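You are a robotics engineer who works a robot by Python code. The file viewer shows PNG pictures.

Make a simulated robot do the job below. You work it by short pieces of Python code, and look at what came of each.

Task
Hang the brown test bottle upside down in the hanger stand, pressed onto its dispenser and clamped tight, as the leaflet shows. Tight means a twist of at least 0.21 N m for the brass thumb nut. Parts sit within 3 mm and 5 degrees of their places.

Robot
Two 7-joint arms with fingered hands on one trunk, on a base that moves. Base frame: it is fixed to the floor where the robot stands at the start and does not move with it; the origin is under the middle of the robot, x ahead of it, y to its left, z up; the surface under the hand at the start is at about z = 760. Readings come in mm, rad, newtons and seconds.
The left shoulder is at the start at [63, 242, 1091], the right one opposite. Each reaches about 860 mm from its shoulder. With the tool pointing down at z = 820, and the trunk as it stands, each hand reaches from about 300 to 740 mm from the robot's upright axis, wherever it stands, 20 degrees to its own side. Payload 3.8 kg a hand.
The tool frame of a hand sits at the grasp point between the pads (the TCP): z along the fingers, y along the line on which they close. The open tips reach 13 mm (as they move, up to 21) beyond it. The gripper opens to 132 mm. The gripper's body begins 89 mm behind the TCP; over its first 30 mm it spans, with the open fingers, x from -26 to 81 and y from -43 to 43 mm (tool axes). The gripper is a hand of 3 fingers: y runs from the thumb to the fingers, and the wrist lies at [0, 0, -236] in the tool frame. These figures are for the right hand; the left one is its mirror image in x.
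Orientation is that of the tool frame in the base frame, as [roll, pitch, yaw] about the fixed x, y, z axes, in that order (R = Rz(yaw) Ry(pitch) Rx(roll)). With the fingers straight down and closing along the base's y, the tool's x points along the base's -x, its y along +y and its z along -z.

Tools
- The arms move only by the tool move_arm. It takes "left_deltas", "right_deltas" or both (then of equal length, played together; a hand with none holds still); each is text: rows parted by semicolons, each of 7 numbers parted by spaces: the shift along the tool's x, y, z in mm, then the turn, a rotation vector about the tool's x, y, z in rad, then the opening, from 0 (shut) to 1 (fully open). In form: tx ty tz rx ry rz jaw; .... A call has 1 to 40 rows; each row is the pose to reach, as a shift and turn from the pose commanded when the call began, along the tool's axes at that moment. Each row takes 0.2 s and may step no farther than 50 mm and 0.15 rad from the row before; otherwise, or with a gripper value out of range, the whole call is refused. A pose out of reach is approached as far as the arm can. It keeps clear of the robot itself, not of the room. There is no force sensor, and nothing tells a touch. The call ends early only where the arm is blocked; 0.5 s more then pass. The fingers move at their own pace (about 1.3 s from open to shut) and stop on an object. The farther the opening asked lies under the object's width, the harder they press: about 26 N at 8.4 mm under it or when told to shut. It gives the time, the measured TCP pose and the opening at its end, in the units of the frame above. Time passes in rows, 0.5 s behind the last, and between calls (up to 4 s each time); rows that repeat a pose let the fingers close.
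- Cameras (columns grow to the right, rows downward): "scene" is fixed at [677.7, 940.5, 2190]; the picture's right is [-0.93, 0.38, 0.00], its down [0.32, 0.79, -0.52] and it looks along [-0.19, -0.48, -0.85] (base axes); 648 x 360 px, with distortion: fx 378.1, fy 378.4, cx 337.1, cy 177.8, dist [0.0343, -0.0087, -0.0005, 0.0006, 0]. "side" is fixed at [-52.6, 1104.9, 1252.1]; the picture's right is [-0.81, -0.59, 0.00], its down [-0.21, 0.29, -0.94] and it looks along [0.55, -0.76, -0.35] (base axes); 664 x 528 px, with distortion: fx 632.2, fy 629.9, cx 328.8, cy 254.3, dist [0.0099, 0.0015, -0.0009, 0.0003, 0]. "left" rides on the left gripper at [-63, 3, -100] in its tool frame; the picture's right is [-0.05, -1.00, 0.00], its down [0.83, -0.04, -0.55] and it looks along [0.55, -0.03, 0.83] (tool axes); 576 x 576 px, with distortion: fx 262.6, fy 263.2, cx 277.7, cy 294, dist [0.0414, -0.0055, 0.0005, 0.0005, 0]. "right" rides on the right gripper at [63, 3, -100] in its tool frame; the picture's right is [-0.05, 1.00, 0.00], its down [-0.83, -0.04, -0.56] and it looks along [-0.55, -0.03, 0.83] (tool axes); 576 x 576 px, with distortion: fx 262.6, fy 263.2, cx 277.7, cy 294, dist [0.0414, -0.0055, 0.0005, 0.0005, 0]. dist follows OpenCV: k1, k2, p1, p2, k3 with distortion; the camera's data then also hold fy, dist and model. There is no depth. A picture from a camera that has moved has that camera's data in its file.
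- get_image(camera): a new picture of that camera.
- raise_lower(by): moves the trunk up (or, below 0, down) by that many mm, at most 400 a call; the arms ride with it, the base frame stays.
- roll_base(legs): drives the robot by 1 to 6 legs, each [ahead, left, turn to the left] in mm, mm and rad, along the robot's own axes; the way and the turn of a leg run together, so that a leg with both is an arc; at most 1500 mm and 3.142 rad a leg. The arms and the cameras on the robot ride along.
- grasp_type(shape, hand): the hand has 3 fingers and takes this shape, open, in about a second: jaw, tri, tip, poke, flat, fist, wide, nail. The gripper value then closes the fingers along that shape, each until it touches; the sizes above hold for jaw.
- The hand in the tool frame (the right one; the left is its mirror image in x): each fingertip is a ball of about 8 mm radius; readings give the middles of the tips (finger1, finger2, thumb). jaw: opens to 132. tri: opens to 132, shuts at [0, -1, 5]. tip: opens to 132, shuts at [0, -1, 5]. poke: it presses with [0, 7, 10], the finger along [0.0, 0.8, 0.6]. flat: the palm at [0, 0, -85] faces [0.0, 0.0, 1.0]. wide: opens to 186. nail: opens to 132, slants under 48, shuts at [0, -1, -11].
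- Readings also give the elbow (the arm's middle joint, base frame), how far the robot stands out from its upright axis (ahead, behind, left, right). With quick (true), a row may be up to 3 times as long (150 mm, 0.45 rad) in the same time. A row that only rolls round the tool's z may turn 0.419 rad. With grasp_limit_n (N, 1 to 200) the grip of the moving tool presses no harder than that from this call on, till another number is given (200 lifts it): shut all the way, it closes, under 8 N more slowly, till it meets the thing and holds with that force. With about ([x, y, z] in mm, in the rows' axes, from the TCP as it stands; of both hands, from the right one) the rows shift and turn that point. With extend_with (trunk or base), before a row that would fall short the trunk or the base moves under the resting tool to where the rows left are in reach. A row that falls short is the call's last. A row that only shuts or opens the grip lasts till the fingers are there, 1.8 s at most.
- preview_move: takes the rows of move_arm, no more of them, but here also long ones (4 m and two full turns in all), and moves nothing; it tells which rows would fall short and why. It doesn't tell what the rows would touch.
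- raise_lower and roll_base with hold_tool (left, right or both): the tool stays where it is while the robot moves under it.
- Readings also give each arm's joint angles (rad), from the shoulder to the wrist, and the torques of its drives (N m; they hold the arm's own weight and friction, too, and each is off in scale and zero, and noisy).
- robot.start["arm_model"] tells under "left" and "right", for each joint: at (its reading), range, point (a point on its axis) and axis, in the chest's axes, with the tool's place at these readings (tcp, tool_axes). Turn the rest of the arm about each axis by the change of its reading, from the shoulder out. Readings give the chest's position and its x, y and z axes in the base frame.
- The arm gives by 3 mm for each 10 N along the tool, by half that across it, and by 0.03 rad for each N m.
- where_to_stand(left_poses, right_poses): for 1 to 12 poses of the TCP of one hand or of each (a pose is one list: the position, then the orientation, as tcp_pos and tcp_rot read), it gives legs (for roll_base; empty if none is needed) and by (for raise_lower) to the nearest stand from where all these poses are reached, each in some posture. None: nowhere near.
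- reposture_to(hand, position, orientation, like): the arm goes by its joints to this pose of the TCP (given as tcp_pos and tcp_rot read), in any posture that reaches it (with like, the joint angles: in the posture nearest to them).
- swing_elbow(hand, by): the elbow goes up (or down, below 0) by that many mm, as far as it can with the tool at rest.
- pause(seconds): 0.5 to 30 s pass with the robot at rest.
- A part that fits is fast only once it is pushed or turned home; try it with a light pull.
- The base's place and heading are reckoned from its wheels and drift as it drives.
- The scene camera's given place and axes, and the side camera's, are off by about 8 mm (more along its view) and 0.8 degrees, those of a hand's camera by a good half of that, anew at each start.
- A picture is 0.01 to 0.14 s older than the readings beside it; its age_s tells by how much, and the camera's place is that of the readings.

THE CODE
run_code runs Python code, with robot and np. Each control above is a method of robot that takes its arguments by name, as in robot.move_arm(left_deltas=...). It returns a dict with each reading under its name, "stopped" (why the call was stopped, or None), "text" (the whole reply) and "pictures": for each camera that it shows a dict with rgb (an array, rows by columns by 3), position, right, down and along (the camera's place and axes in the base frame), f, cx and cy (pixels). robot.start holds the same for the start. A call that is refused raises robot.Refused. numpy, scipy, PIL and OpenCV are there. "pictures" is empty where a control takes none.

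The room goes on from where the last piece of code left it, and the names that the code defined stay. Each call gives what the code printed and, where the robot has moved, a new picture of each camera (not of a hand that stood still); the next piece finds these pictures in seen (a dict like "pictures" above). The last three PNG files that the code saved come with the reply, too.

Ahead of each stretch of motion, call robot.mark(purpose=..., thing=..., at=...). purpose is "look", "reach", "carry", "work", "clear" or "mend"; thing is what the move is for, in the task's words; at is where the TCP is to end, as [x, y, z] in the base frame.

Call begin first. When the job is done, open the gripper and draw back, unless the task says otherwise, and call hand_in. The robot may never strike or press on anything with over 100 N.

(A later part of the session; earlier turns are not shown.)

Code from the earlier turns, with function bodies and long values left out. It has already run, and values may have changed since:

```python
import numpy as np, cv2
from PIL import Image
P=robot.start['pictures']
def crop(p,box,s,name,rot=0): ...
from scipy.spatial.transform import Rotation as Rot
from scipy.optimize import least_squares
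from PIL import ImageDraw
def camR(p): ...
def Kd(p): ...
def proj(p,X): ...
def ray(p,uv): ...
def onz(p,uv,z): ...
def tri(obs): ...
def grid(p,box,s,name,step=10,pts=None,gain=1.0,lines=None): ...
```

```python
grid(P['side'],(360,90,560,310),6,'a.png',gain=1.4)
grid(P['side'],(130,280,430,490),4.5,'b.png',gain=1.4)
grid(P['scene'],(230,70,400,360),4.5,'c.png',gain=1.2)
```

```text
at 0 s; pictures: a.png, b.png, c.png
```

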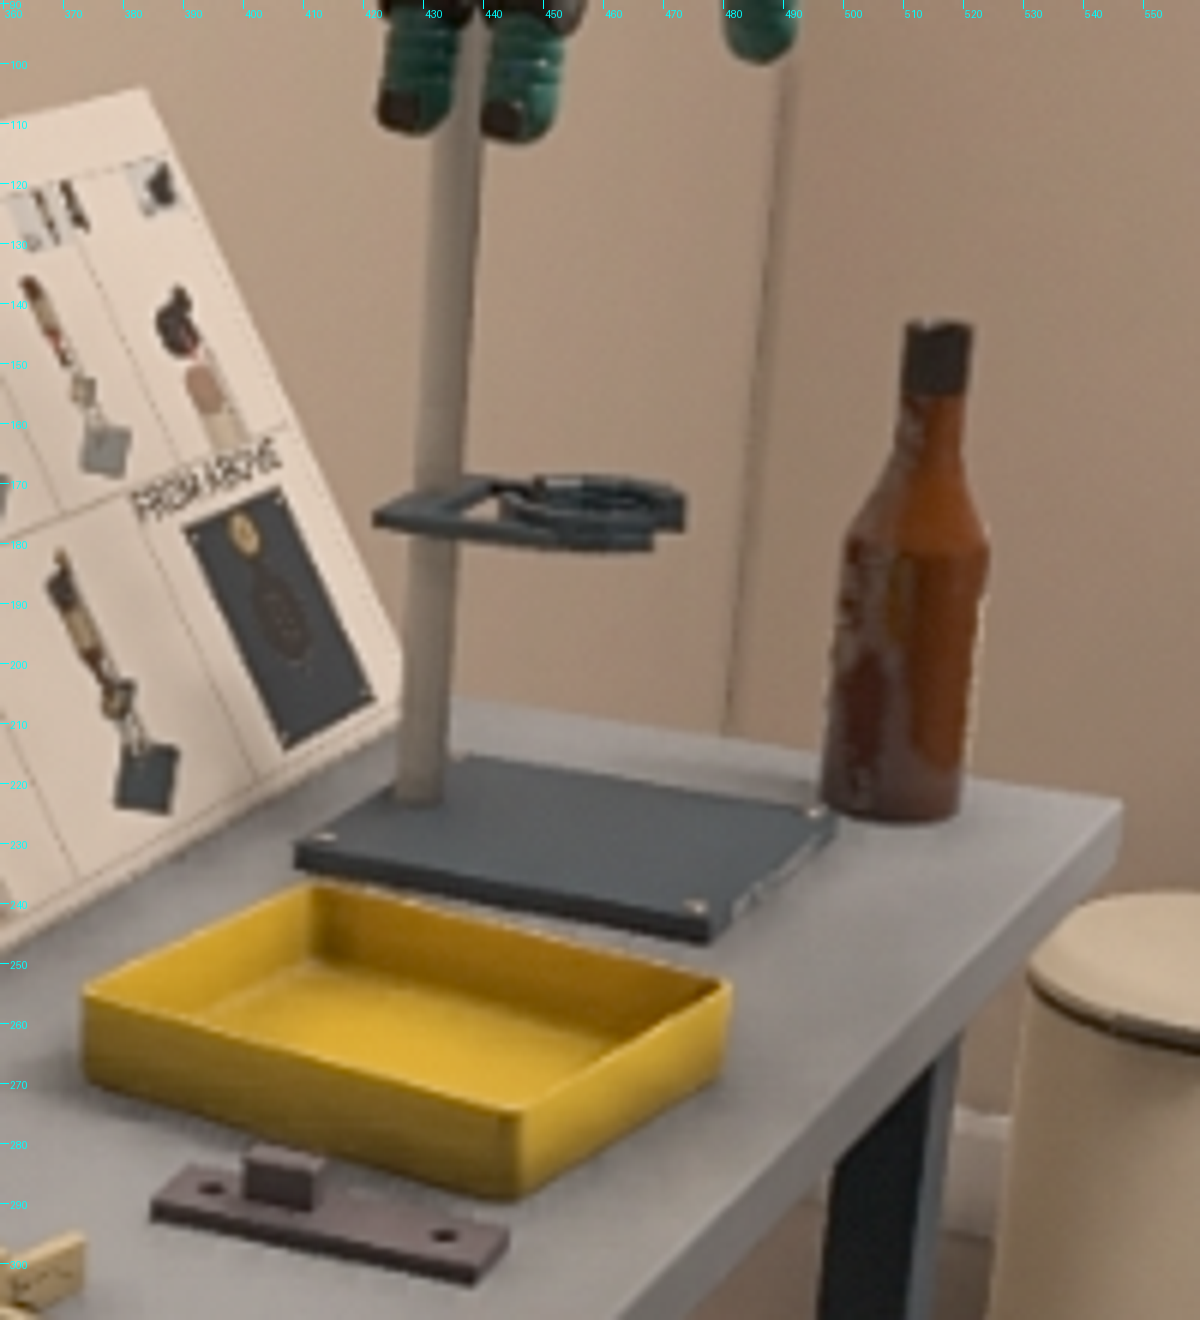

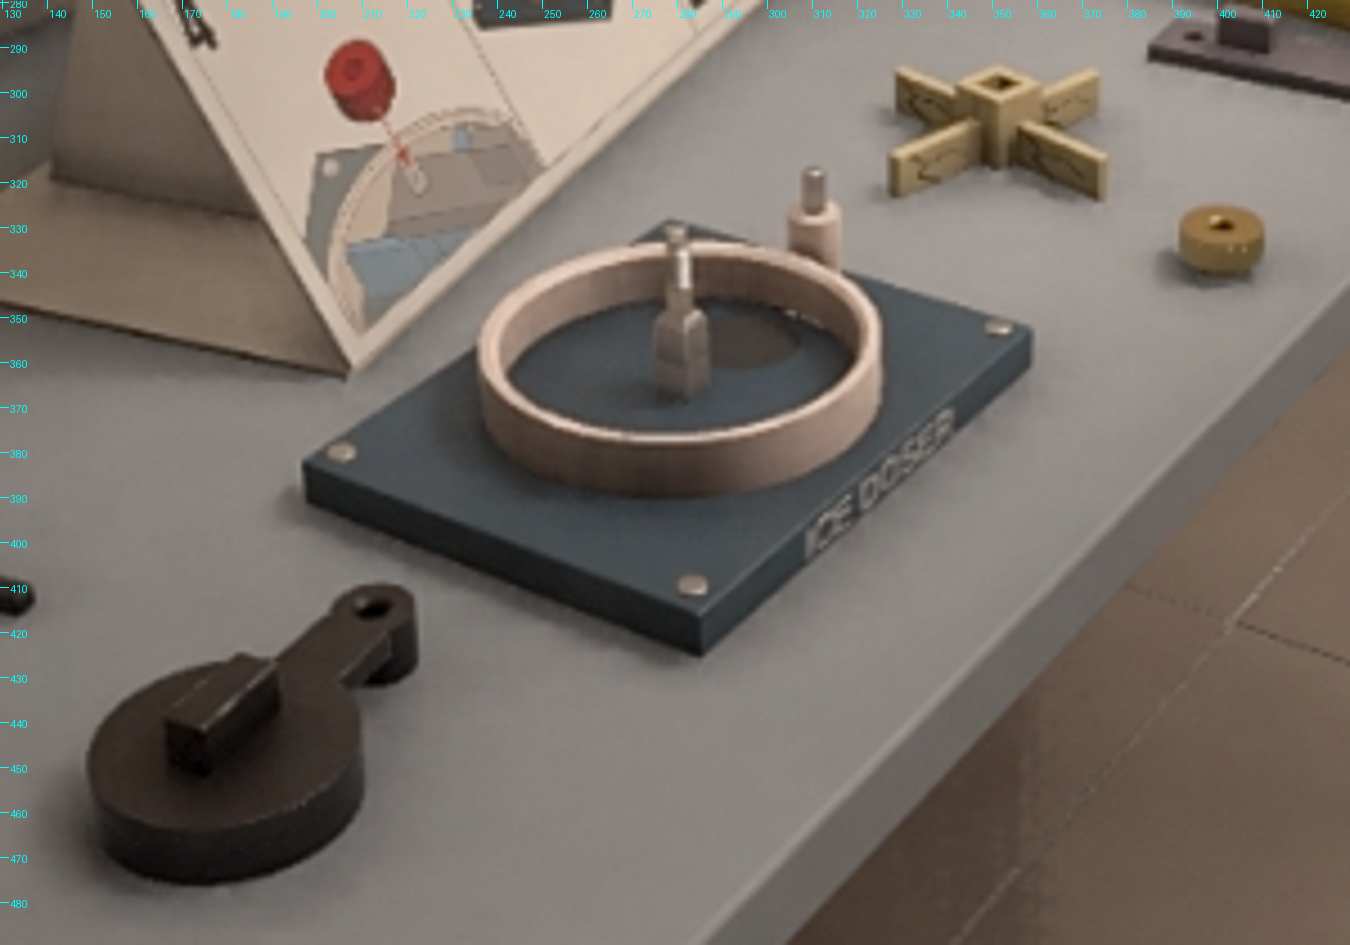

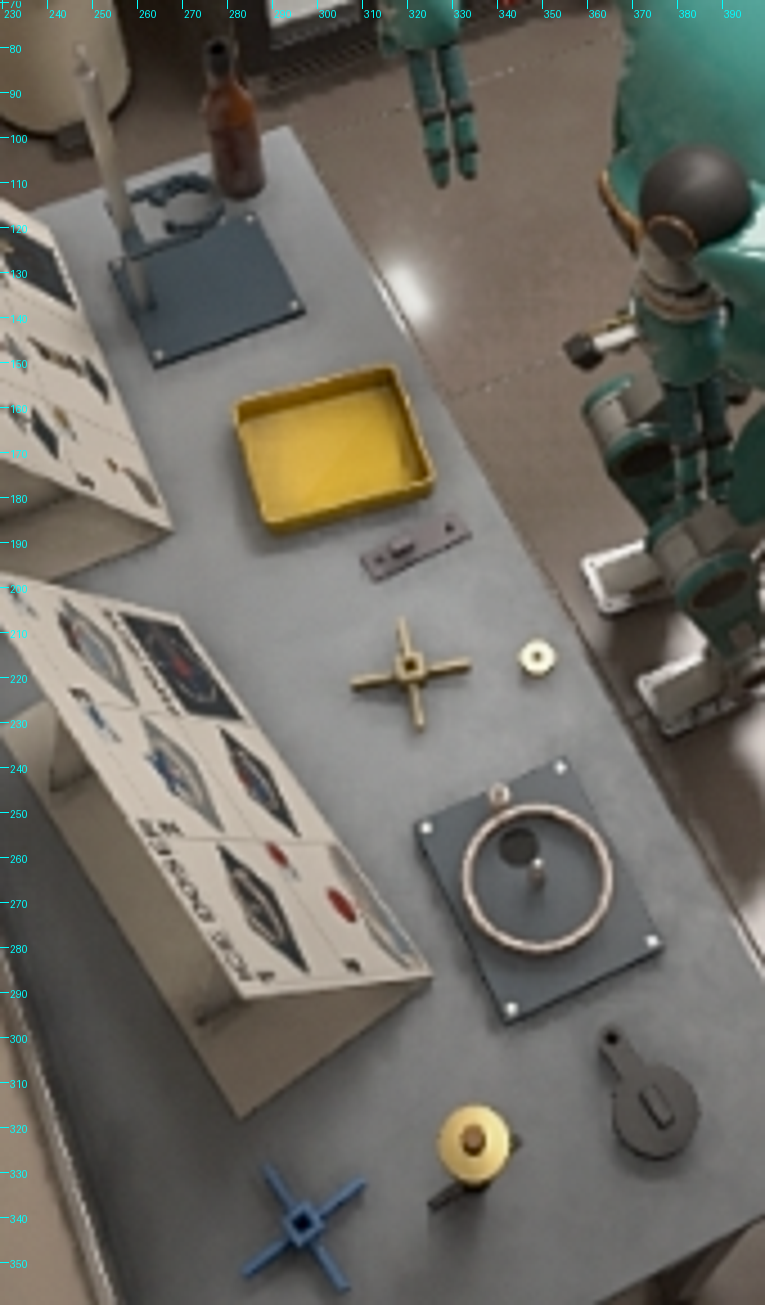

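```python
S0={k:dict(v) for k,v in P.items()}
def Rt(r): return Rot.from_euler('xyz',r).as_matrix()
# views: name -> dict(pic, cam, stand)
VIEWS={}
def addview(name,pic,cam,stand=0): VIEWS[name]=dict(pic=pic,cam=cam,stand=stand)
for k in S0: addview(k+'0',S0[k],k)
OBS=[]
def ob(pt,**kw):
    for v,uv in kw.items(): OBS.append((pt,v,np.array(uv,float)))
ob('H1',right0=(129.9,225.3),side0=(495.3,225.0),scene0=(285.3,117.9))
ob('H2',right0=(193.5,218.5),side0=(475.5,240.5),scene0=(294.8,137.3))
ob('H3',right0=(212.7,282.7),side0=(413.7,229.0),scene0=(264.6,148.4))
ob('I1',right0=(512.3,166.9),left0=(211.8,70.7),side0=(351.5,352.2),scene0=(353.9,239.9))
ob('I2',left0=(84.9,71.8),side0=(283.3,409.5),scene0=(374.4,278.6))
ob('I3',side0=(205.3,380.2),scene0=(343.1,293.5))
ob('I4',right0=(487.3,238.3),scene0=(324.2,253.3))
ob('nut',right0=(451.1,157.7),left0=(289.5,96.8),side0=(400.8,329.1),scene0=(348.8,215.3))
ob('ph1',right0=(352.5,179.1),left0=(406.8,78.7),side0=(433.5,295.5),scene0=(329.3,186.6))
ob('cross',right0=(420.5,225.9),side0=(351.9,297.5),scene0=(320.6,217.3))
ob('clamphole',side0=(212.2,414.2),scene0=(365.5,300.2))
ob('bottop',right0=(19.1,264.3),side0=(515.8,143.7),scene0=(277.9,80.2))
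ob('tc',right0=(48.7,181.9),side0=(546.3,223.0),scene0=(293.5,97.7))
ob('spig',side0=(95.0,310.8),scene0=(334.6,322.4))
ob('blue',side0=(53.7,354.4),scene0=(296.6,341.1))
CAMS=['scene','side','left','right']
CAL={c:np.zeros(6) for c in CAMS}
STAND={0:np.zeros(3)}
def corr(pic,cam,stand=0,cal=None,st=None):
    c=(cal or CAL)[cam]; q=dict(pic); R=camR(pic)
    pos=np.array(pic['position'],float)+R.T@c[:3]
    Rn=(R.T@Rot.from_rotvec(c[3:]).as_matrix()).T
    if cam in('left','right') and stand:
        s=(st or STAND)[stand]; Z=Rot.from_rotvec([0,0,s[2]]).as_matrix()
        pos=Z@pos+np.array([s[0],s[1],0]); Rn=Rn@Z.T
    q['position']=pos; q['right'],q['down'],q['along']=Rn
    return q
PTS={}
EXTRA=[]
def V(name): 
    v=VIEWS[name]; return corr(v['pic'],v['cam'],v['stand'])
def BA(verbose=True,sig=0.5):
    names=sorted(set(o[0] for o in OBS)); sts=[s for s in STAND if s]
    for n in names:
        if n not in PTS:
            oo=[(V(v),uv) for p,v,uv in OBS if p==n]
            PTS[n]=tri(oo)[0] if len(oo)>1 else onz(oo[0][0],oo[0][1],770)
    x0=np.concatenate([CAL[c] for c in CAMS]+[STAND[s] for s in sts]+[PTS[n] for n in names])
    def un(x):
        cal={c:x[6*i:6*i+6] for i,c in enumerate(CAMS)}; o=24
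        st={0:np.zeros(3)}
        for s in sts: st[s]=x[o:o+3]; o+=3
        pts={n:x[o+3*i:o+3*i+3] for i,n in enumerate(names)}
        return cal,st,pts
    byv={}
    for p,v,uv in OBS: byv.setdefault(v,[]).append((p,uv))
    def res(x):
        cal,st,pts=un(x); r=[]
        for v,l in byv.items():
            q=corr(VIEWS[v]['pic'],VIEWS[v]['cam'],VIEWS[v]['stand'],cal,st)
            r.append(((proj(q,[pts[p] for p,_ in l])-np.array([u for _,u in l]))/sig).ravel())
        for c in CAMS:
            k=1 if c in('scene','side') else .55
            r.append(cal[c][:3]/(np.array([5,5,8])*k)); r.append(cal[c][3:]/(0.009*k))
        for s in sts: r.append(st[s]/np.array([20,20,.03]))
        for f in EXTRA: r.append(np.atleast_1d(f(pts,cal,st)))
        return np.concatenate(r)
    s=least_squares(res,x0,loss='soft_l1',f_scale=2,x_scale='jac')
    cal,st,pts=un(s.x); CAL.update(cal); STAND.update(st); PTS.update(pts)
    cov=np.linalg.pinv(s.jac.T@s.jac); sd=un(np.sqrt(np.abs(np.diag(cov))))
    if verbose:
        for c in CAMS: print(c,CAL[c][:3],np.degrees(CAL[c][3:]),'sd',sd[0][c][:3],np.degrees(sd[0][c][3:]))
        for k in sts: print('stand',k,STAND[k][:2],np.degrees(STAND[k][2]))
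        for n in names: print(n,PTS[n],'sd',sd[2][n],' '.join(f"{v}:{np.linalg.norm(proj(V(v),PTS[n])[0]-uv):.1f}" for p,v,uv in OBS if p==n))
EXTRA.append(lambda p,c,s:np.array([p['H1'][2]-p['H2'][2],p['H1'][2]-p['H3'][2],p['I1'][2]-p['I2'][2],p['I1'][2]-p['I3'][2],p['I1'][2]-p['I4'][2]])/0.3)
BA()
```

```text
scene [-0.35 -1.77 -2.96] [ 0.52 -0.58 -0.46] sd [4.63 4.67 6.32] [0.18 0.18 0.23]
side [0.2  2.73 2.75] [-0.2  -0.03  0.24] sd [3.61 4.01 5.21] [0.22 0.18 0.24]
left [ 0.53  0.93 -3.51] [-0.   -0.26  0.32] sd [2.37 2.38 3.04] [0.26 0.22 0.23]
right [ 0.88 -0.7   2.89] [ 0.21  0.07 -0.21] sd [2.55 2.4  2.9 ] [0.24 0.21 0.18]
H1 [ 474.69 -297.4   770.81] sd [3.49 4.6  4.8 ] right0:0.3 side0:0.3 scene0:0.2
H2 [ 467.05 -166.49  770.8 ] sd [3.25 3.79 4.8 ] right0:0.0 side0:0.1 scene0:0.1
H3 [ 617.93 -156.63  770.83] sd [3.7  3.86 4.8 ] right0:0.1 side0:0.2 scene0:0.2
I1 [407.35 417.13 776.68] sd [2.68 2.64 3.79] right0:0.1 left0:0.1 side0:0.2 scene0:0.2
I2 [395.74 588.28 776.68] sd [2.79 3.02 3.78] left0:0.2 side0:0.2 scene0:0.2
I3 [527.3  597.66 776.69] sd [3.29 3.12 3.8 ] side0:0.1 scene0:0.2
I4 [538.5 426.4 776.7] sd [3.02 2.93 3.8 ] right0:0.1 scene0:0.1
blue [736.65 691.7  791.3 ] sd [3.95 3.67 4.61] side0:0.1 scene0:0.2
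bottop [ 465.61 -360.21  957.44] sd [3.52 5.66 4.63] right0:0.2 side0:0.5 scene0:0.2
clamphole [459.98 650.06 778.76] sd [3.28 3.37 4.08] side0:0.0 scene0:0.1
cross [499.16 280.23 789.9 ] sd [2.81 2.65 3.95] right0:0.1 side0:0.1 scene0:0.2
nut [385.29 308.93 775.59] sd [2.66 2.56 3.85] right0:0.1 left0:0.2 side0:0.0 scene0:0.1
ph1 [411.03 145.27 766.71] sd [2.77 2.71 4.04] right0:0.2 left0:0.2 side0:0.1 scene0:0.2
spig [599.64 702.05 903.76] sd [3.38 3.43 3.78] side0:0.1 scene0:0.4
tc [ 392.12 -424.43  757.03] sd [3.64 6.03 5.61] right0:0.1 side0:0.1 scene0:0.2
at 0 s; pictures: none, as the robot has not moved
```

```python
def rz(p,uv,ax):
    v=ray(p,uv); o=p['position']; h=v[:2]; d=np.array(ax[:2])-o[:2]
    t=d@h/(h@h); X=o+t*v
    return round(float((h[0]*d[1]-h[1]*d[0])/np.linalg.norm(h)),1), round(float(X[2]),1)
sd=V('side0'); sc=V('scene0'); r0=V('right0'); l0=V('left0')
f=lambda x,y:(10+x/5.5-.5,290+y/5.5-.5)
ax=PTS['spig']
print('dispenser')
for n,(a,b) in dict(spigtop=((427,120),(512,114)),spigbot=((438,208),(520,202)),colltop=((359,228),(602,200)),collbot=((370,282),(606,255)),glasstop=((400,325),(589,295)),glassbot=((450,450),(578,425)),whitetop=((467,475),(571,455)),whitebot=((483,592),(586,575)),blackbot=((483,662),(597,650))).items():
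    print(n,rz(sd,f(*a),ax),rz(sd,f(*b),ax))
for z in (765,770,775):
    print('bar',z,onz(sd,f(396,608),z),onz(sd,f(694,678),z), onz(sc,(230+431/4.5-.5,70+1204/4.5-.5),z),onz(sc,(230+520/4.5-.5,70+1140/4.5-.5),z))
print('bottle')
g=lambda x,y:(360+x/6-.5,90+y/6-.5)
ax=PTS['bottop']
for n,(a,b) in dict(top=((905,325),(972,327)),capbot=((901,390),(968,392)),neckbot=((893,450),(961,455)),sh=((842,540),(989,548)),mid=((833,660),(978,660)),bot=((821,800),(961,808))).items():
    print(n,rz(sd,g(*a),ax),rz(sd,g(*b),ax))
h=lambda x,y:(x/5-.5,160+y/5-.5)
print('fork corner',tri([(sd,g(375,513)),(r0,h(930,778))]))
print('post foot',onz(sd,g(419,797),770),onz(r0,h(921,610),770),onz(sc,(230+143/4.5-.5,70+305/4.5-.5),770))
grid(P['scene'],(238,72,300,152),14,'a.png',gain=1.3)
grid(P['right'],(120,260,200,330),14,'b.png',gain=1.6)
grid(P['side'],(410,155,485,195),16,'c.png',gain=1.8)
```

```text
dispenser
spigtop (-8.8, 904.9) (9.0, 903.0)
spigbot (-9.4, 882.8) (8.0, 880.8)
colltop (-26.3, 881.5) (25.6, 878.1)
collbot (-25.9, 867.7) (24.8, 863.9)
glasstop (-21.2, 855.4) (19.9, 854.3)
glassbot (-14.9, 820.8) (13.5, 820.8)
whitetop (-12.2, 813.3) (11.0, 813.2)
whitebot (-12.7, 781.4) (10.5, 780.1)
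blackbot (-15.1, 762.4) (10.5, 758.9)
bar 765 [640.45 715.76 765.  ] [557.84 692.16 765.  ] [639.83 710.93 765.  ] [557.53 692.63 765.  ]
bar 770 [633.29 719.77 770.  ] [551.54 696.42 770.  ] [639.97 711.74 770.  ] [557.95 693.5  770.  ]
bar 775 [626.14 723.78 775.  ] [545.24 700.67 775.  ] [640.1  712.54 775.  ] [558.37 694.36 775.  ]
bottle
top (-13.5, 957.0) (11.8, 957.5)
capbot (-12.5, 931.2) (12.9, 931.8)
neckbot (-13.3, 906.9) (12.8, 906.4)
sh (-29.5, 869.1) (27.3, 869.6)
mid (-28.5, 818.8) (27.8, 823.1)
bot (-27.9, 758.6) (27.6, 760.0)
fork corner (array([ 615.12, -182.02,  896.23]), [array([0.5, 0.3]), array([0.2, 0.7])])
post foot [ 613.5  -226.98  770.  ] [ 611.61 -223.29  770.  ] [ 615.22 -225.1   770.  ]
at 0 s; pictures: a.png, b.png, c.png
```

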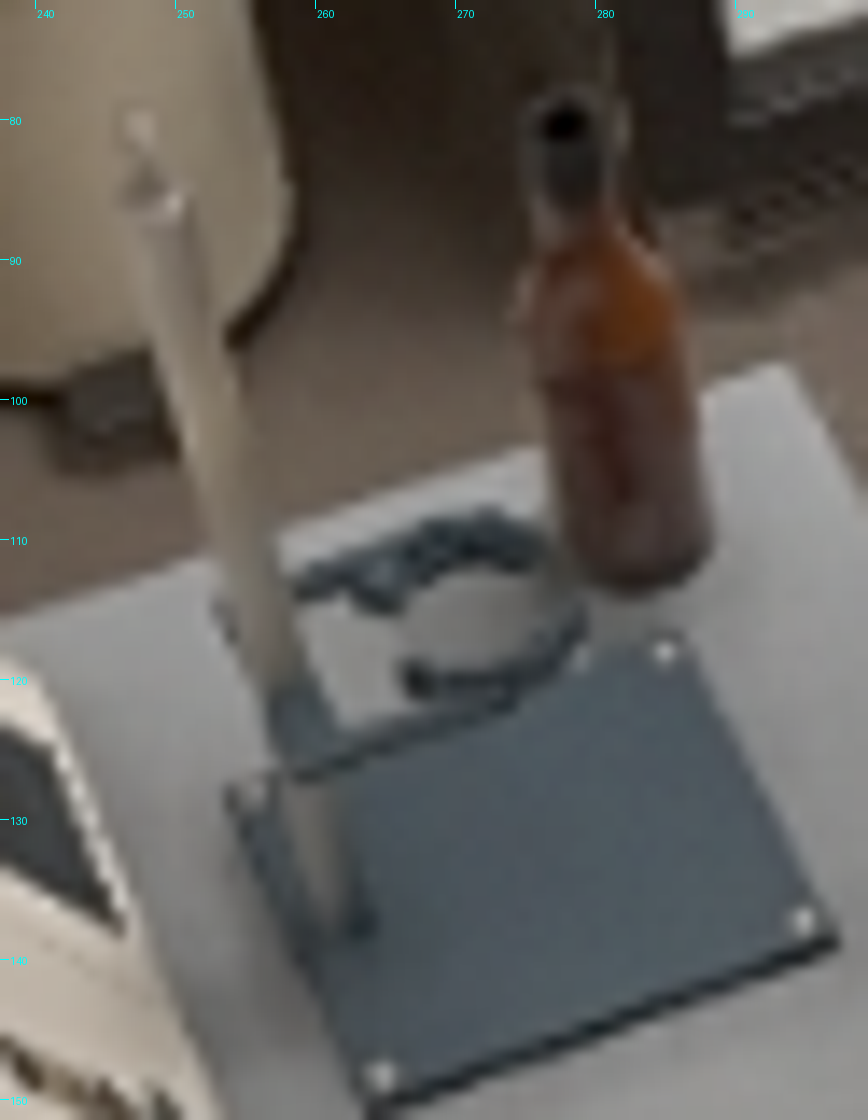

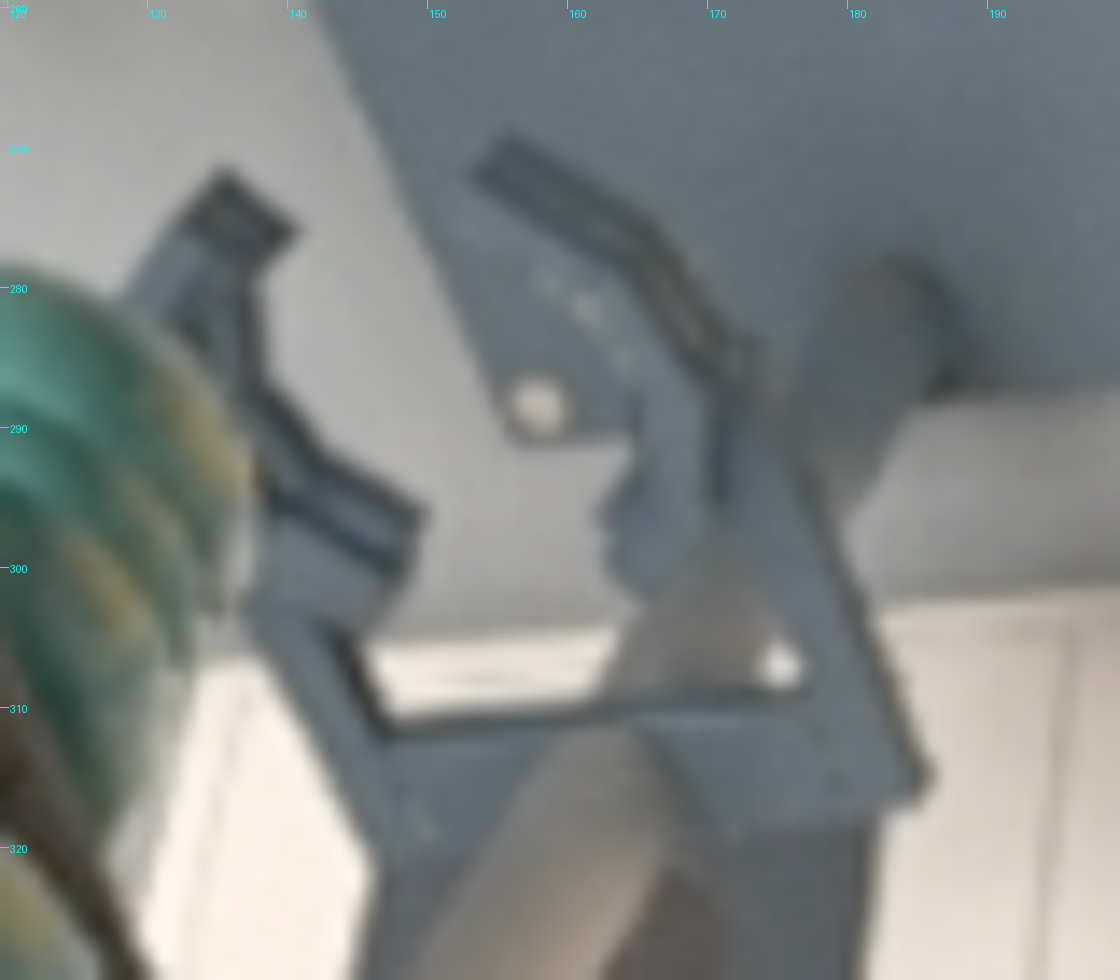

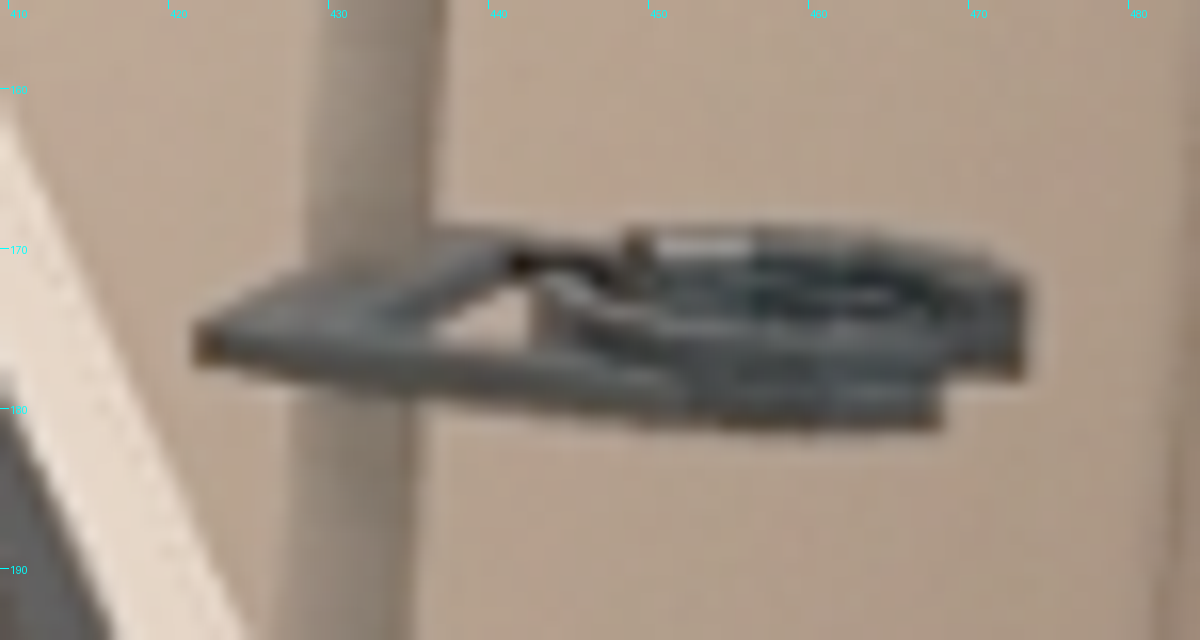

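```python
post=np.array([613.5,-225.1])
print('stud top',rz(sc,(247.4,80.2),post),'post top',rz(sc,(248.7,85.3),post))
k=lambda x,y:(120+x/14-.5,260+y/14-.5)
for n,q in dict(bracket_in_R=(392,742),bracket_in_L=(803,712),back_R=(380,870),back_L=(918,805),armR=(243,607),seatR_back=(428,515),seatR_front=(298,228),seatL_back=(598,518),frontL=(510,130)).items():
    print(n,onz(r0,k(*q),897),onz(r0,k(*q),890))
e=lambda x,y:(130+x/4.5-.5,280+y/4.5-.5)
s2=lambda x,y:(230+x/4.5-.5,70+y/4.5-.5)
print('cup centre (scene)',onz(sc,s2(655,1113),778))
print('fin top',tri([(sd,e(223,692)),(sc,s2(657,1106))]))
for q in [(166,716),(204,730),(276,664),(240,655)]: print(onz(sd,e(*q),793))
print('cup r',rz(sd,e(88,765),(437,712)),rz(sd,e(362,725),(437,712)),rz(sd,e(93,818),(437,712)),rz(sd,e(364,780),(437,712)))
print('boss',rz(sd,e(333,615),PTS['clamphole']),rz(sd,e(415,605),PTS['clamphole']),rz(sd,e(418,665),PTS['clamphole']))
print('nut',rz(sd,e(1179,226),PTS['nut']),rz(sd,e(1263,224),PTS['nut']),rz(sd,e(1180,248),PTS['nut']),rz(sd,e(1264,247),PTS['nut']))
print('table corner L',onz(sc,(421.5,328.5),760),'leg foot',onz(sd,(488,472),0), onz(r0,(470,120),0))
print('leaflet ice',tri([(sd,(208,362)),(sc,(325.4,286.7))]),tri([(sd,(103.5,181)),(sc,(284,291))]))
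print('leaflet bottle',tri([(sd,(349,254)),(sc,(267.6,186.6))]),tri([(sd,(290.5,126.5)),(r0,(315.5,434.5))]),tri([(sd,(383.5,104.5)),(sc,(193.2,92))]))
print('feet',onz(l0,(325,190),20),onz(l0,(372,191),20),onz(r0,(243,50),20))
print('knee',tri([(sc,(366,163)),(sd,(612,450))]),tri([(l0,(345,225)),(sc,(380,197))]))
grid(P['side'],(380,160,430,225),16,'a.png',gain=1.6)
grid(P['scene'],(350,290,395,335),20,'b.png',gain=1.6)
grid(P['right'],(200,295,260,360),16,'c.png',gain=1.2)
```

```text
stud top (7.2, 1128.6) post top (6.8, 1101.6)
bracket_in_R [ 602.86 -251.5   897.  ] [ 608.01 -256.1   890.  ]
bracket_in_L [ 600.78 -195.19  897.  ] [ 605.89 -198.81  890.  ]
back_R [ 624.73 -260.25  897.  ] [ 630.25 -265.01  890.  ]
back_L [ 617.41 -183.67  897.  ] [ 622.8  -187.09  890.  ]
armR [ 579.79 -263.63  897.  ] [ 584.53 -268.45  890.  ]
seatR_back [ 566.61 -235.01  897.  ] [ 571.12 -239.33  890.  ]
seatR_front [ 523.73 -237.23  897.  ] [ 527.49 -241.59  890.  ]
seatL_back [ 568.19 -213.36  897.  ] [ 572.73 -217.29  890.  ]
frontL [ 511.51 -207.24  897.  ] [ 515.05 -211.07  890.  ]
cup centre (scene) [451.21 715.07 778.  ]
fin top (array([449.55, 712.59, 792.27]), [array([-0.5,  0.2]), array([ 0. , -0.1])])
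[452.86 727.71 793.  ]
[440.65 725.89 793.  ]
[446.38 696.5  793.  ]
[456.99 699.34 793.  ]
cup r (-42.2, 786.1) (26.1, 782.9) (-42.6, 769.9) (25.4, 765.7)
boss (-10.8, 777.7) (11.7, 777.5) (11.3, 757.4)
nut (-14.7, 773.8) (14.8, 776.4) (-14.1, 765.0) (15.6, 767.3)
table corner L [310.99 807.72 760.  ] leg foot [ 452.56 -367.79    0.  ] [368.25 780.96   0.  ]
leaflet ice (array([577.94, 545.77, 762.86]), [array([-0.2,  0.1]), array([ 0. , -0.1])]) (array([ 718.85,  584.94, 1027.43]), [array([ 0.1, -0. ]), array([-0.,  0.])])
leaflet bottle (array([663.  ,  44.39, 761.68]), [array([ 0.9, -0.4]), array([-0.2,  0.5])]) (array([ 809.72,   56.96, 1023.72]), [array([-0.1, -0.2]), array([-0.1, -0.4])]) (array([ 829.26, -354.93, 1022.62]), [array([ 0.2, -0.1]), array([-0.1,  0.1])])
feet [104.59 102.33  20.  ] [ 108.35 -105.86   20.  ] [ 111.74 -103.65   20.  ]
knee (array([ 102.76, -118.3 ,  403.35]), [array([-1.1,  1.8]), array([ 5.4, -2.2])]) (array([ 83.73,  82.71, 367.72]), [array([ 0.1, -4.6]), array([ 2.3, -1.4])])
at 0 s; pictures: a.png, b.png, c.png
```

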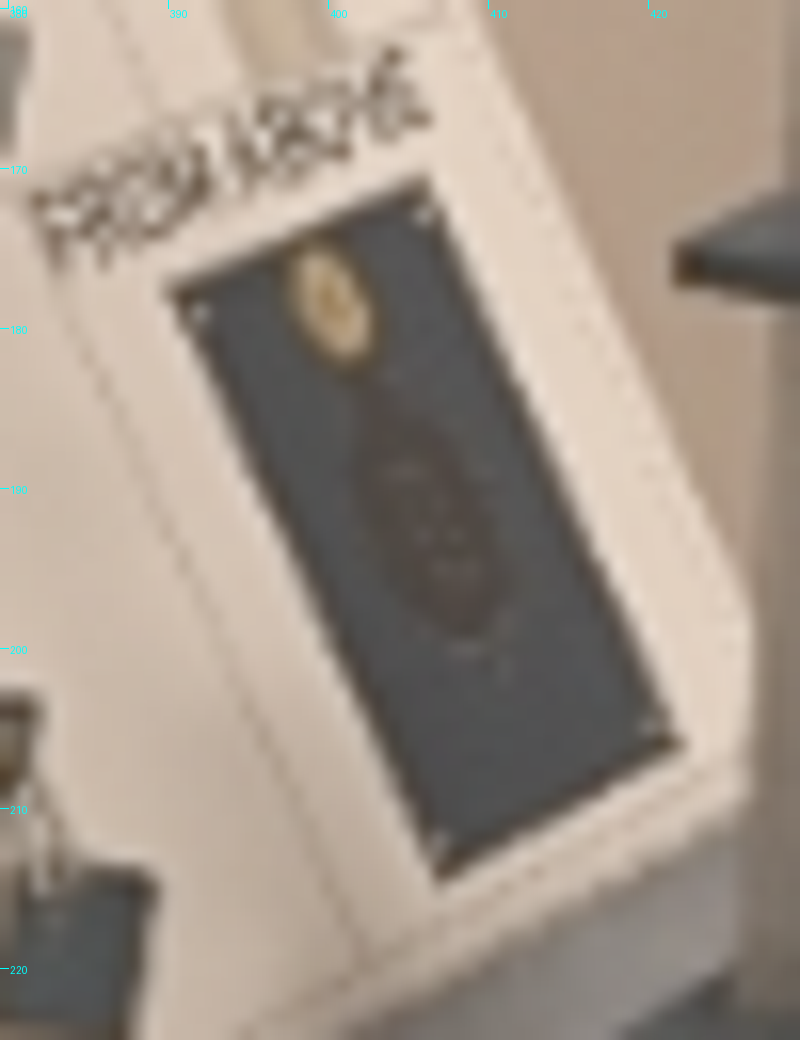

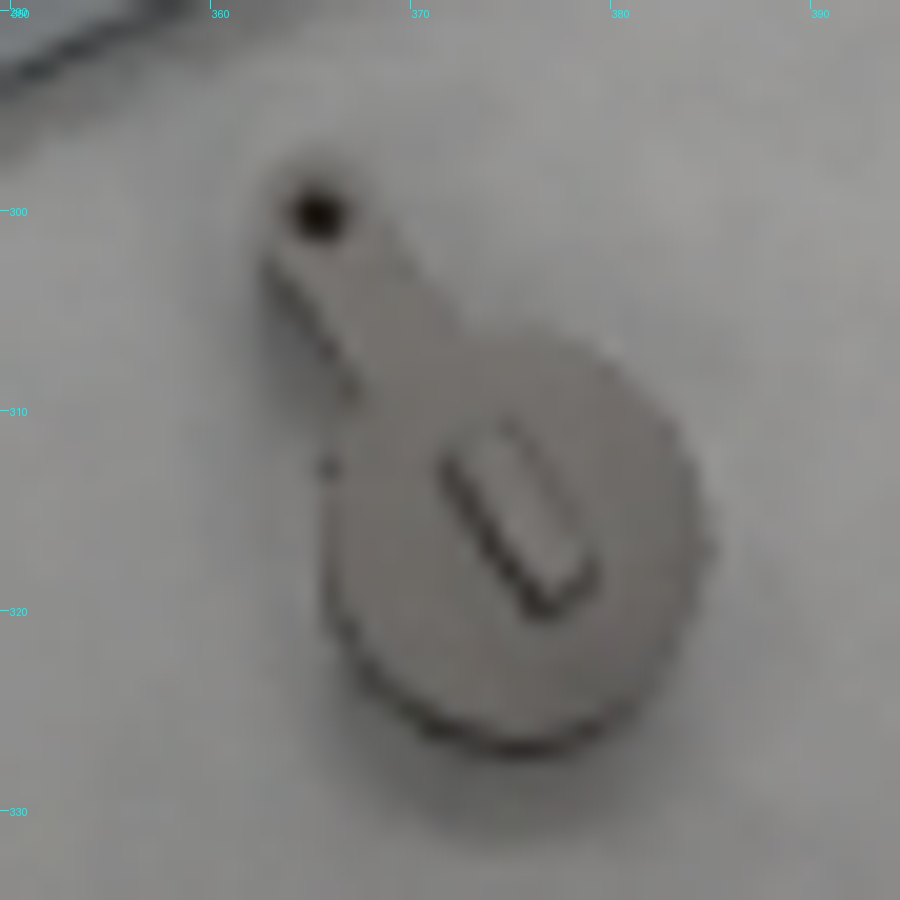

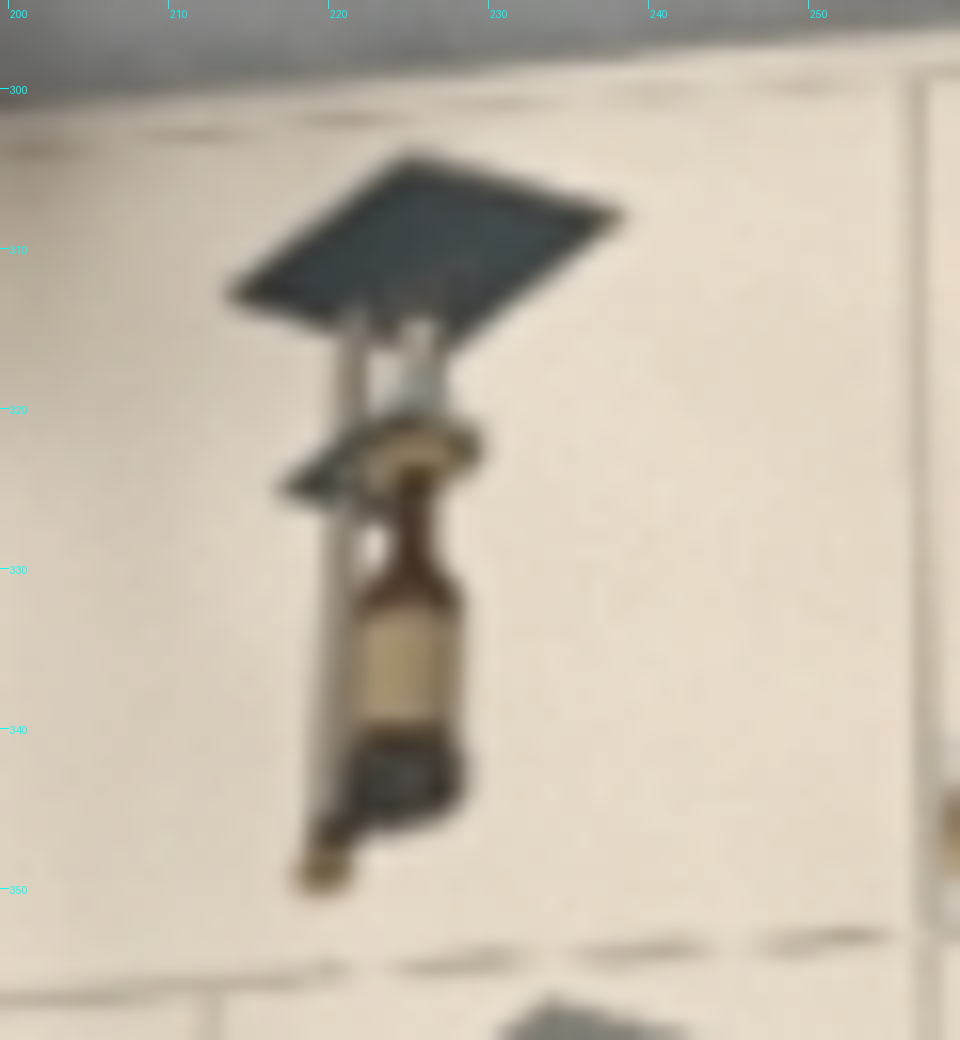

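```python
AM=robot.start['arm_model']
def fk_chest(h,q,full=False):
    m=AM[h]; R=np.eye(3); t=np.zeros(3); pts=[];axs=[]
    for i in range(7):
        a=np.array(m['axis'][i]);a=a/np.linalg.norm(a); p=np.array(m['point'][i])
        pts.append(R@p+t); axs.append(R@a)
        Ri=Rot.from_rotvec(a*(q[i]-m['at'][i])).as_matrix()
        t=R@(p-Ri@p)+t; R=R@Ri
    T=R@np.array(m['tcp'])+t; Q=R@np.array(m['tool_axes']).T
    return (T,Q,np.array(pts),np.array(axs)) if full else (T,Q)
def fk(h,q,st,full=False,shift=(0,0,0)):
    C=np.array(st['chest axes']).T; c=np.array(st['chest position'])+np.array(shift)
    T,Q,p,a=fk_chest(h,q,True)
    return (C@T+c,C@Q,p@C.T+c,a@C.T) if full else (C@T+c,C@Q)
ST=robot.start
for h in('left','right'): print(fk(h,ST[h+'_joint angles'],ST)[0],ST[h+'_tcp_pos'])
def Rdown(yaw): return Rot.from_euler('z',yaw,degrees=True).as_matrix()@np.diag([-1.,1,-1])
def Rhor(head,roll=0):  # roll 0: tool x down
    return Rot.from_euler('z',head,degrees=True).as_matrix()@np.array([[0,0,1.],[0,1,0],[-1,0,0]])@Rot.from_euler('z',roll,degrees=True).as_matrix()
def pose(p,R): return list(map(float,p))+list(map(float,Rot.from_matrix(R).as_euler('xyz')))
print('A',robot.where_to_stand(left_poses=[pose((450,713,792),Rdown(-81.5)),pose((450,713,950),Rdown(-81.5))],right_poses=[pose((600,702,896),Rdown(14)),pose((600,702,1050),Rdown(14))]))
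Lp=[pose((548,-229,1180),Rdown(3.6)),pose((548,-229,1125),Rdown(3.6)),pose((385,309,775),Rdown(0)),pose((613,-225,1170),Rdown(0)),pose((613,-225,1130),Rdown(90)),pose((613,-225,1130),Rdown(-90))]
Rp=[pose((548,-229,1080),Rdown(3.6)),pose((548,-229,925),Rdown(3.6)),pose((465,-360,850),Rhor(60)),pose((548,-229,1070),Rhor(60,180)),pose((548,-229,1010),Rhor(60,180))]
print('B',robot.where_to_stand(left_poses=Lp,right_poses=Rp))
print('fridge',onz(sc,(283,84),0),onz(sc,(360,63),0),onz(sc,(420,52),0),'bin',onz(sc,(243,92),0))
```

```text
[ 298.61  321.28 1147.57] [299.0, 321.2, 1148.5]
[ 372.06    5.43 1199.44] [371.8, 7.1, 1198.7]
A {'stopped': None, 'text': 'legs: [[225.0, 450.0, 0.0], [0.0, 0.0, 0.524]]\nby: 0.0', 'legs': [[225.0, 450.0, 0.0], [0.0, 0.0, 0.524]], 'by': 0.0, 'pictures': {}}
solution.py:74: UserWarning: Gimbal lock detected. Setting third angle to zero since it is not possible to uniquely determine all angles.
B {'stopped': None, 'text': 'legs: [[150.0, -225.0, 0.0], [0.0, 0.0, -0.262]]\nby: 0.0', 'legs': [[150.0, -225.0, 0.0], [0.0, 0.0, -0.262]], 'by': 0.0, 'pictures': {}}
fridge [  274.7  -1313.77     0.  ] [ -396.31 -1309.25     0.  ] [ -922.86 -1242.69     0.  ] bin [  595.24 -1345.17     0.  ]
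at 0 s; pictures: scene, side
```

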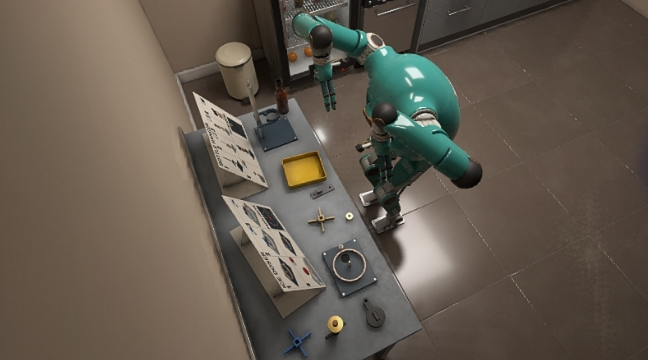

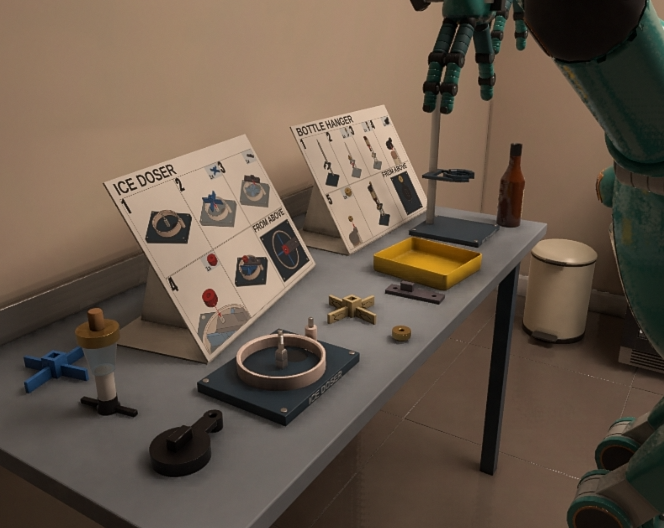

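```python
import warnings; warnings.filterwarnings('ignore')
def meas(h,st=None):
    st=st or ST
    return np.array(st[h+'_tcp_pos'],float),Rt(st[h+'_tcp_rot'])
def rowtxt(p0,R0,seq):
    out=[]
    for p,R,g in seq:
        d=R0.T@(np.array(p,float)-p0); r=Rot.from_matrix(R0.T@R).as_rotvec()
        out.append(' '.join(f'{x:.2f}' for x in d)+' '+' '.join(f'{x:.5f}' for x in r)+f' {g:.4f}')
    return '; '.join(out)
def prev(h,seq,sh=(0,0,0),st=None):
    p0,R0=meas(h,st)
    t=rowtxt(p0,R0,[(np.array(p)-np.array(sh),R,1) for p,R in seq])
    try: return robot.preview_move(**{h+'_deltas':t})['text']
    except robot.Refused as e: return 'REFUSED '+str(e)
for sh in [(50,680,0),(80,620,0)]:
    print(sh,'R',prev('right',[((560,702,1050),Rdown(14)),((600,702,896),Rdown(14)),((600,702,1050),Rdown(14))],sh))
    print(sh,'L',prev('left',[((450,800,1000),Rdown(-81.5)),((450,713,792),Rdown(-81.5)),((450,800,1000),Rdown(0))],sh))
for sh in [(60,-260,0),(100,-260,0),(80,-200,0)]:
    print(sh,'R',prev('right',[((548,-229,1080),Rdown(3.6)),((548,-229,925),Rdown(3.6)),((520,-229,1020),Rdown(3.6)),((420,-440,950),Rhor(60)),((420,-440,850),Rhor(60)),((465,-360,850),Rhor(60)),((465,-360,1000),Rhor(60)),((465,-360,1050),Rhor(60,-90)),((465,-360,1070),Rhor(60,-179)),((548,-229,1070),Rhor(60,-179)),((548,-229,1010),Rhor(60,-179))],sh))
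    print(sh,'L',prev('left',[((548,-229,1180),Rdown(3.6)),((548,-229,1125),Rdown(3.6)),((450,100,1150),Rdown(3.6)),((385,309,775),Rdown(0)),((450,100,1150),Rdown(3.6)),((613,-225,1170),Rdown(0)),((613,-225,1130),Rdown(90)),((613,-225,1130),Rdown(-90))],sh))
```

```text
(50, 680, 0) R every row is in reach
right fingertips at the last pose, as now bent (base frame): [[521.0, 90.0, 1045.0], [544.0, 96.0, 1045.0], [568.0, -52.0, 1047.0]]
(50, 680, 0) L left hand would fall short: row 1, 2, 3 (row 1: joint 2 at its end (1 is at the shoulder); short by 20.0 mm and 0.105 rad; the last pose is in reach with the trunk moved by -50.0 mm; with extend_with the robot looks for a place from which the rows are in reach)
left fingertips at the last pose, as now bent (base frame): [[412.0, 195.0, 994.0], [388.0, 195.0, 994.0], [400.0, 46.0, 995.0]]
(80, 620, 0) R every row is in reach
right fingertips at the last pose, as now bent (base frame): [[491.0, 150.0, 1045.0], [514.0, 156.0, 1045.0], [538.0, 8.0, 1046.0]]
(80, 620, 0) L left hand would fall short: row 2, 3 (row 2: joint 2 at its end (1 is at the shoulder); short by 123.0 mm and 0.0 rad; another posture of the arm reaches the last pose; with extend_with the robot looks for a place from which the rows are in reach)
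left fingertips at the last pose, as now bent (base frame): [[382.0, 255.0, 994.0], [358.0, 255.0, 994.0], [370.0, 106.0, 995.0]]
(60, -260, 0) R right hand would fall short: row 4, 5, 6, 7, 8, 9 (row 4: joint 4 at its end (1 is at the shoulder); short by 142.0 mm and 1.03 rad; another posture of the arm reaches the last pose; with extend_with the robot looks for a place from which the rows are in reach)
right fingertips at the last pose, as now bent (base frame): [[555.0, -3.0, 1021.0], [555.0, -3.0, 997.0], [425.0, 71.0, 1011.0]]
(60, -260, 0) L left hand would fall short: row 1, 2, 3, 6, 7, 8 (row 1: joint 2 at its end (1 is at the shoulder); short by 163.0 mm and 0.035 rad; another posture of the arm reaches the last pose; with extend_with the robot looks for a place from which the rows are in reach)
left fingertips at the last pose, as now bent (base frame): [[627.0, 24.0, 1124.0], [627.0, 48.0, 1124.0], [478.0, 36.0, 1125.0]]
(100, -260, 0) R right hand would fall short: row 4, 5, 6, 7, 8, 9, 10 (row 4: joint 4 at its end (1 is at the shoulder); short by 154.0 mm and 1.152 rad; another posture of the arm reaches the last pose; with extend_with the robot looks for a place from which the rows are in reach)
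right fingertips at the last pose, as now bent (base frame): [[515.0, -3.0, 1021.0], [515.0, -3.0, 997.0], [385.0, 71.0, 1012.0]]
(100, -260, 0) L left hand would fall short: row 1, 2, 3, 6, 7, 8 (row 1: joint 2 at its end (1 is at the shoulder); short by 144.0 mm and 0.017 rad; another posture of the arm reaches the last pose; with extend_with the robot looks for a place from which the rows are in reach)
left fingertips at the last pose, as now bent (base frame): [[587.0, 24.0, 1124.0], [587.0, 48.0, 1124.0], [438.0, 36.0, 1125.0]]
(80, -200, 0) R right hand would fall short: row 4, 5, 6, 7, 8, 9 (row 4: joint 4 at its end (1 is at the shoulder); short by 155.0 mm and 1.134 rad; another posture of the arm reaches the last pose; with extend_with the robot looks for a place from which the rows are in reach)
right fingertips at the last pose, as now bent (base frame): [[535.0, -63.0, 1021.0], [535.0, -63.0, 997.0], [405.0, 11.0, 1012.0]]
(80, -200, 0) L left hand would fall short: row 1, 2, 3, 6, 7, 8 (row 1: joint 2 at its end (1 is at the shoulder); short by 204.0 mm and 0.035 rad; another posture of the arm reaches the last pose; with extend_with the robot looks for a place from which the rows are in reach)
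left fingertips at the last pose, as now bent (base frame): [[607.0, -36.0, 1124.0], [607.0, -12.0, 1124.0], [458.0, -24.0, 1125.0]]
at 0 s; pictures: scene, side
```

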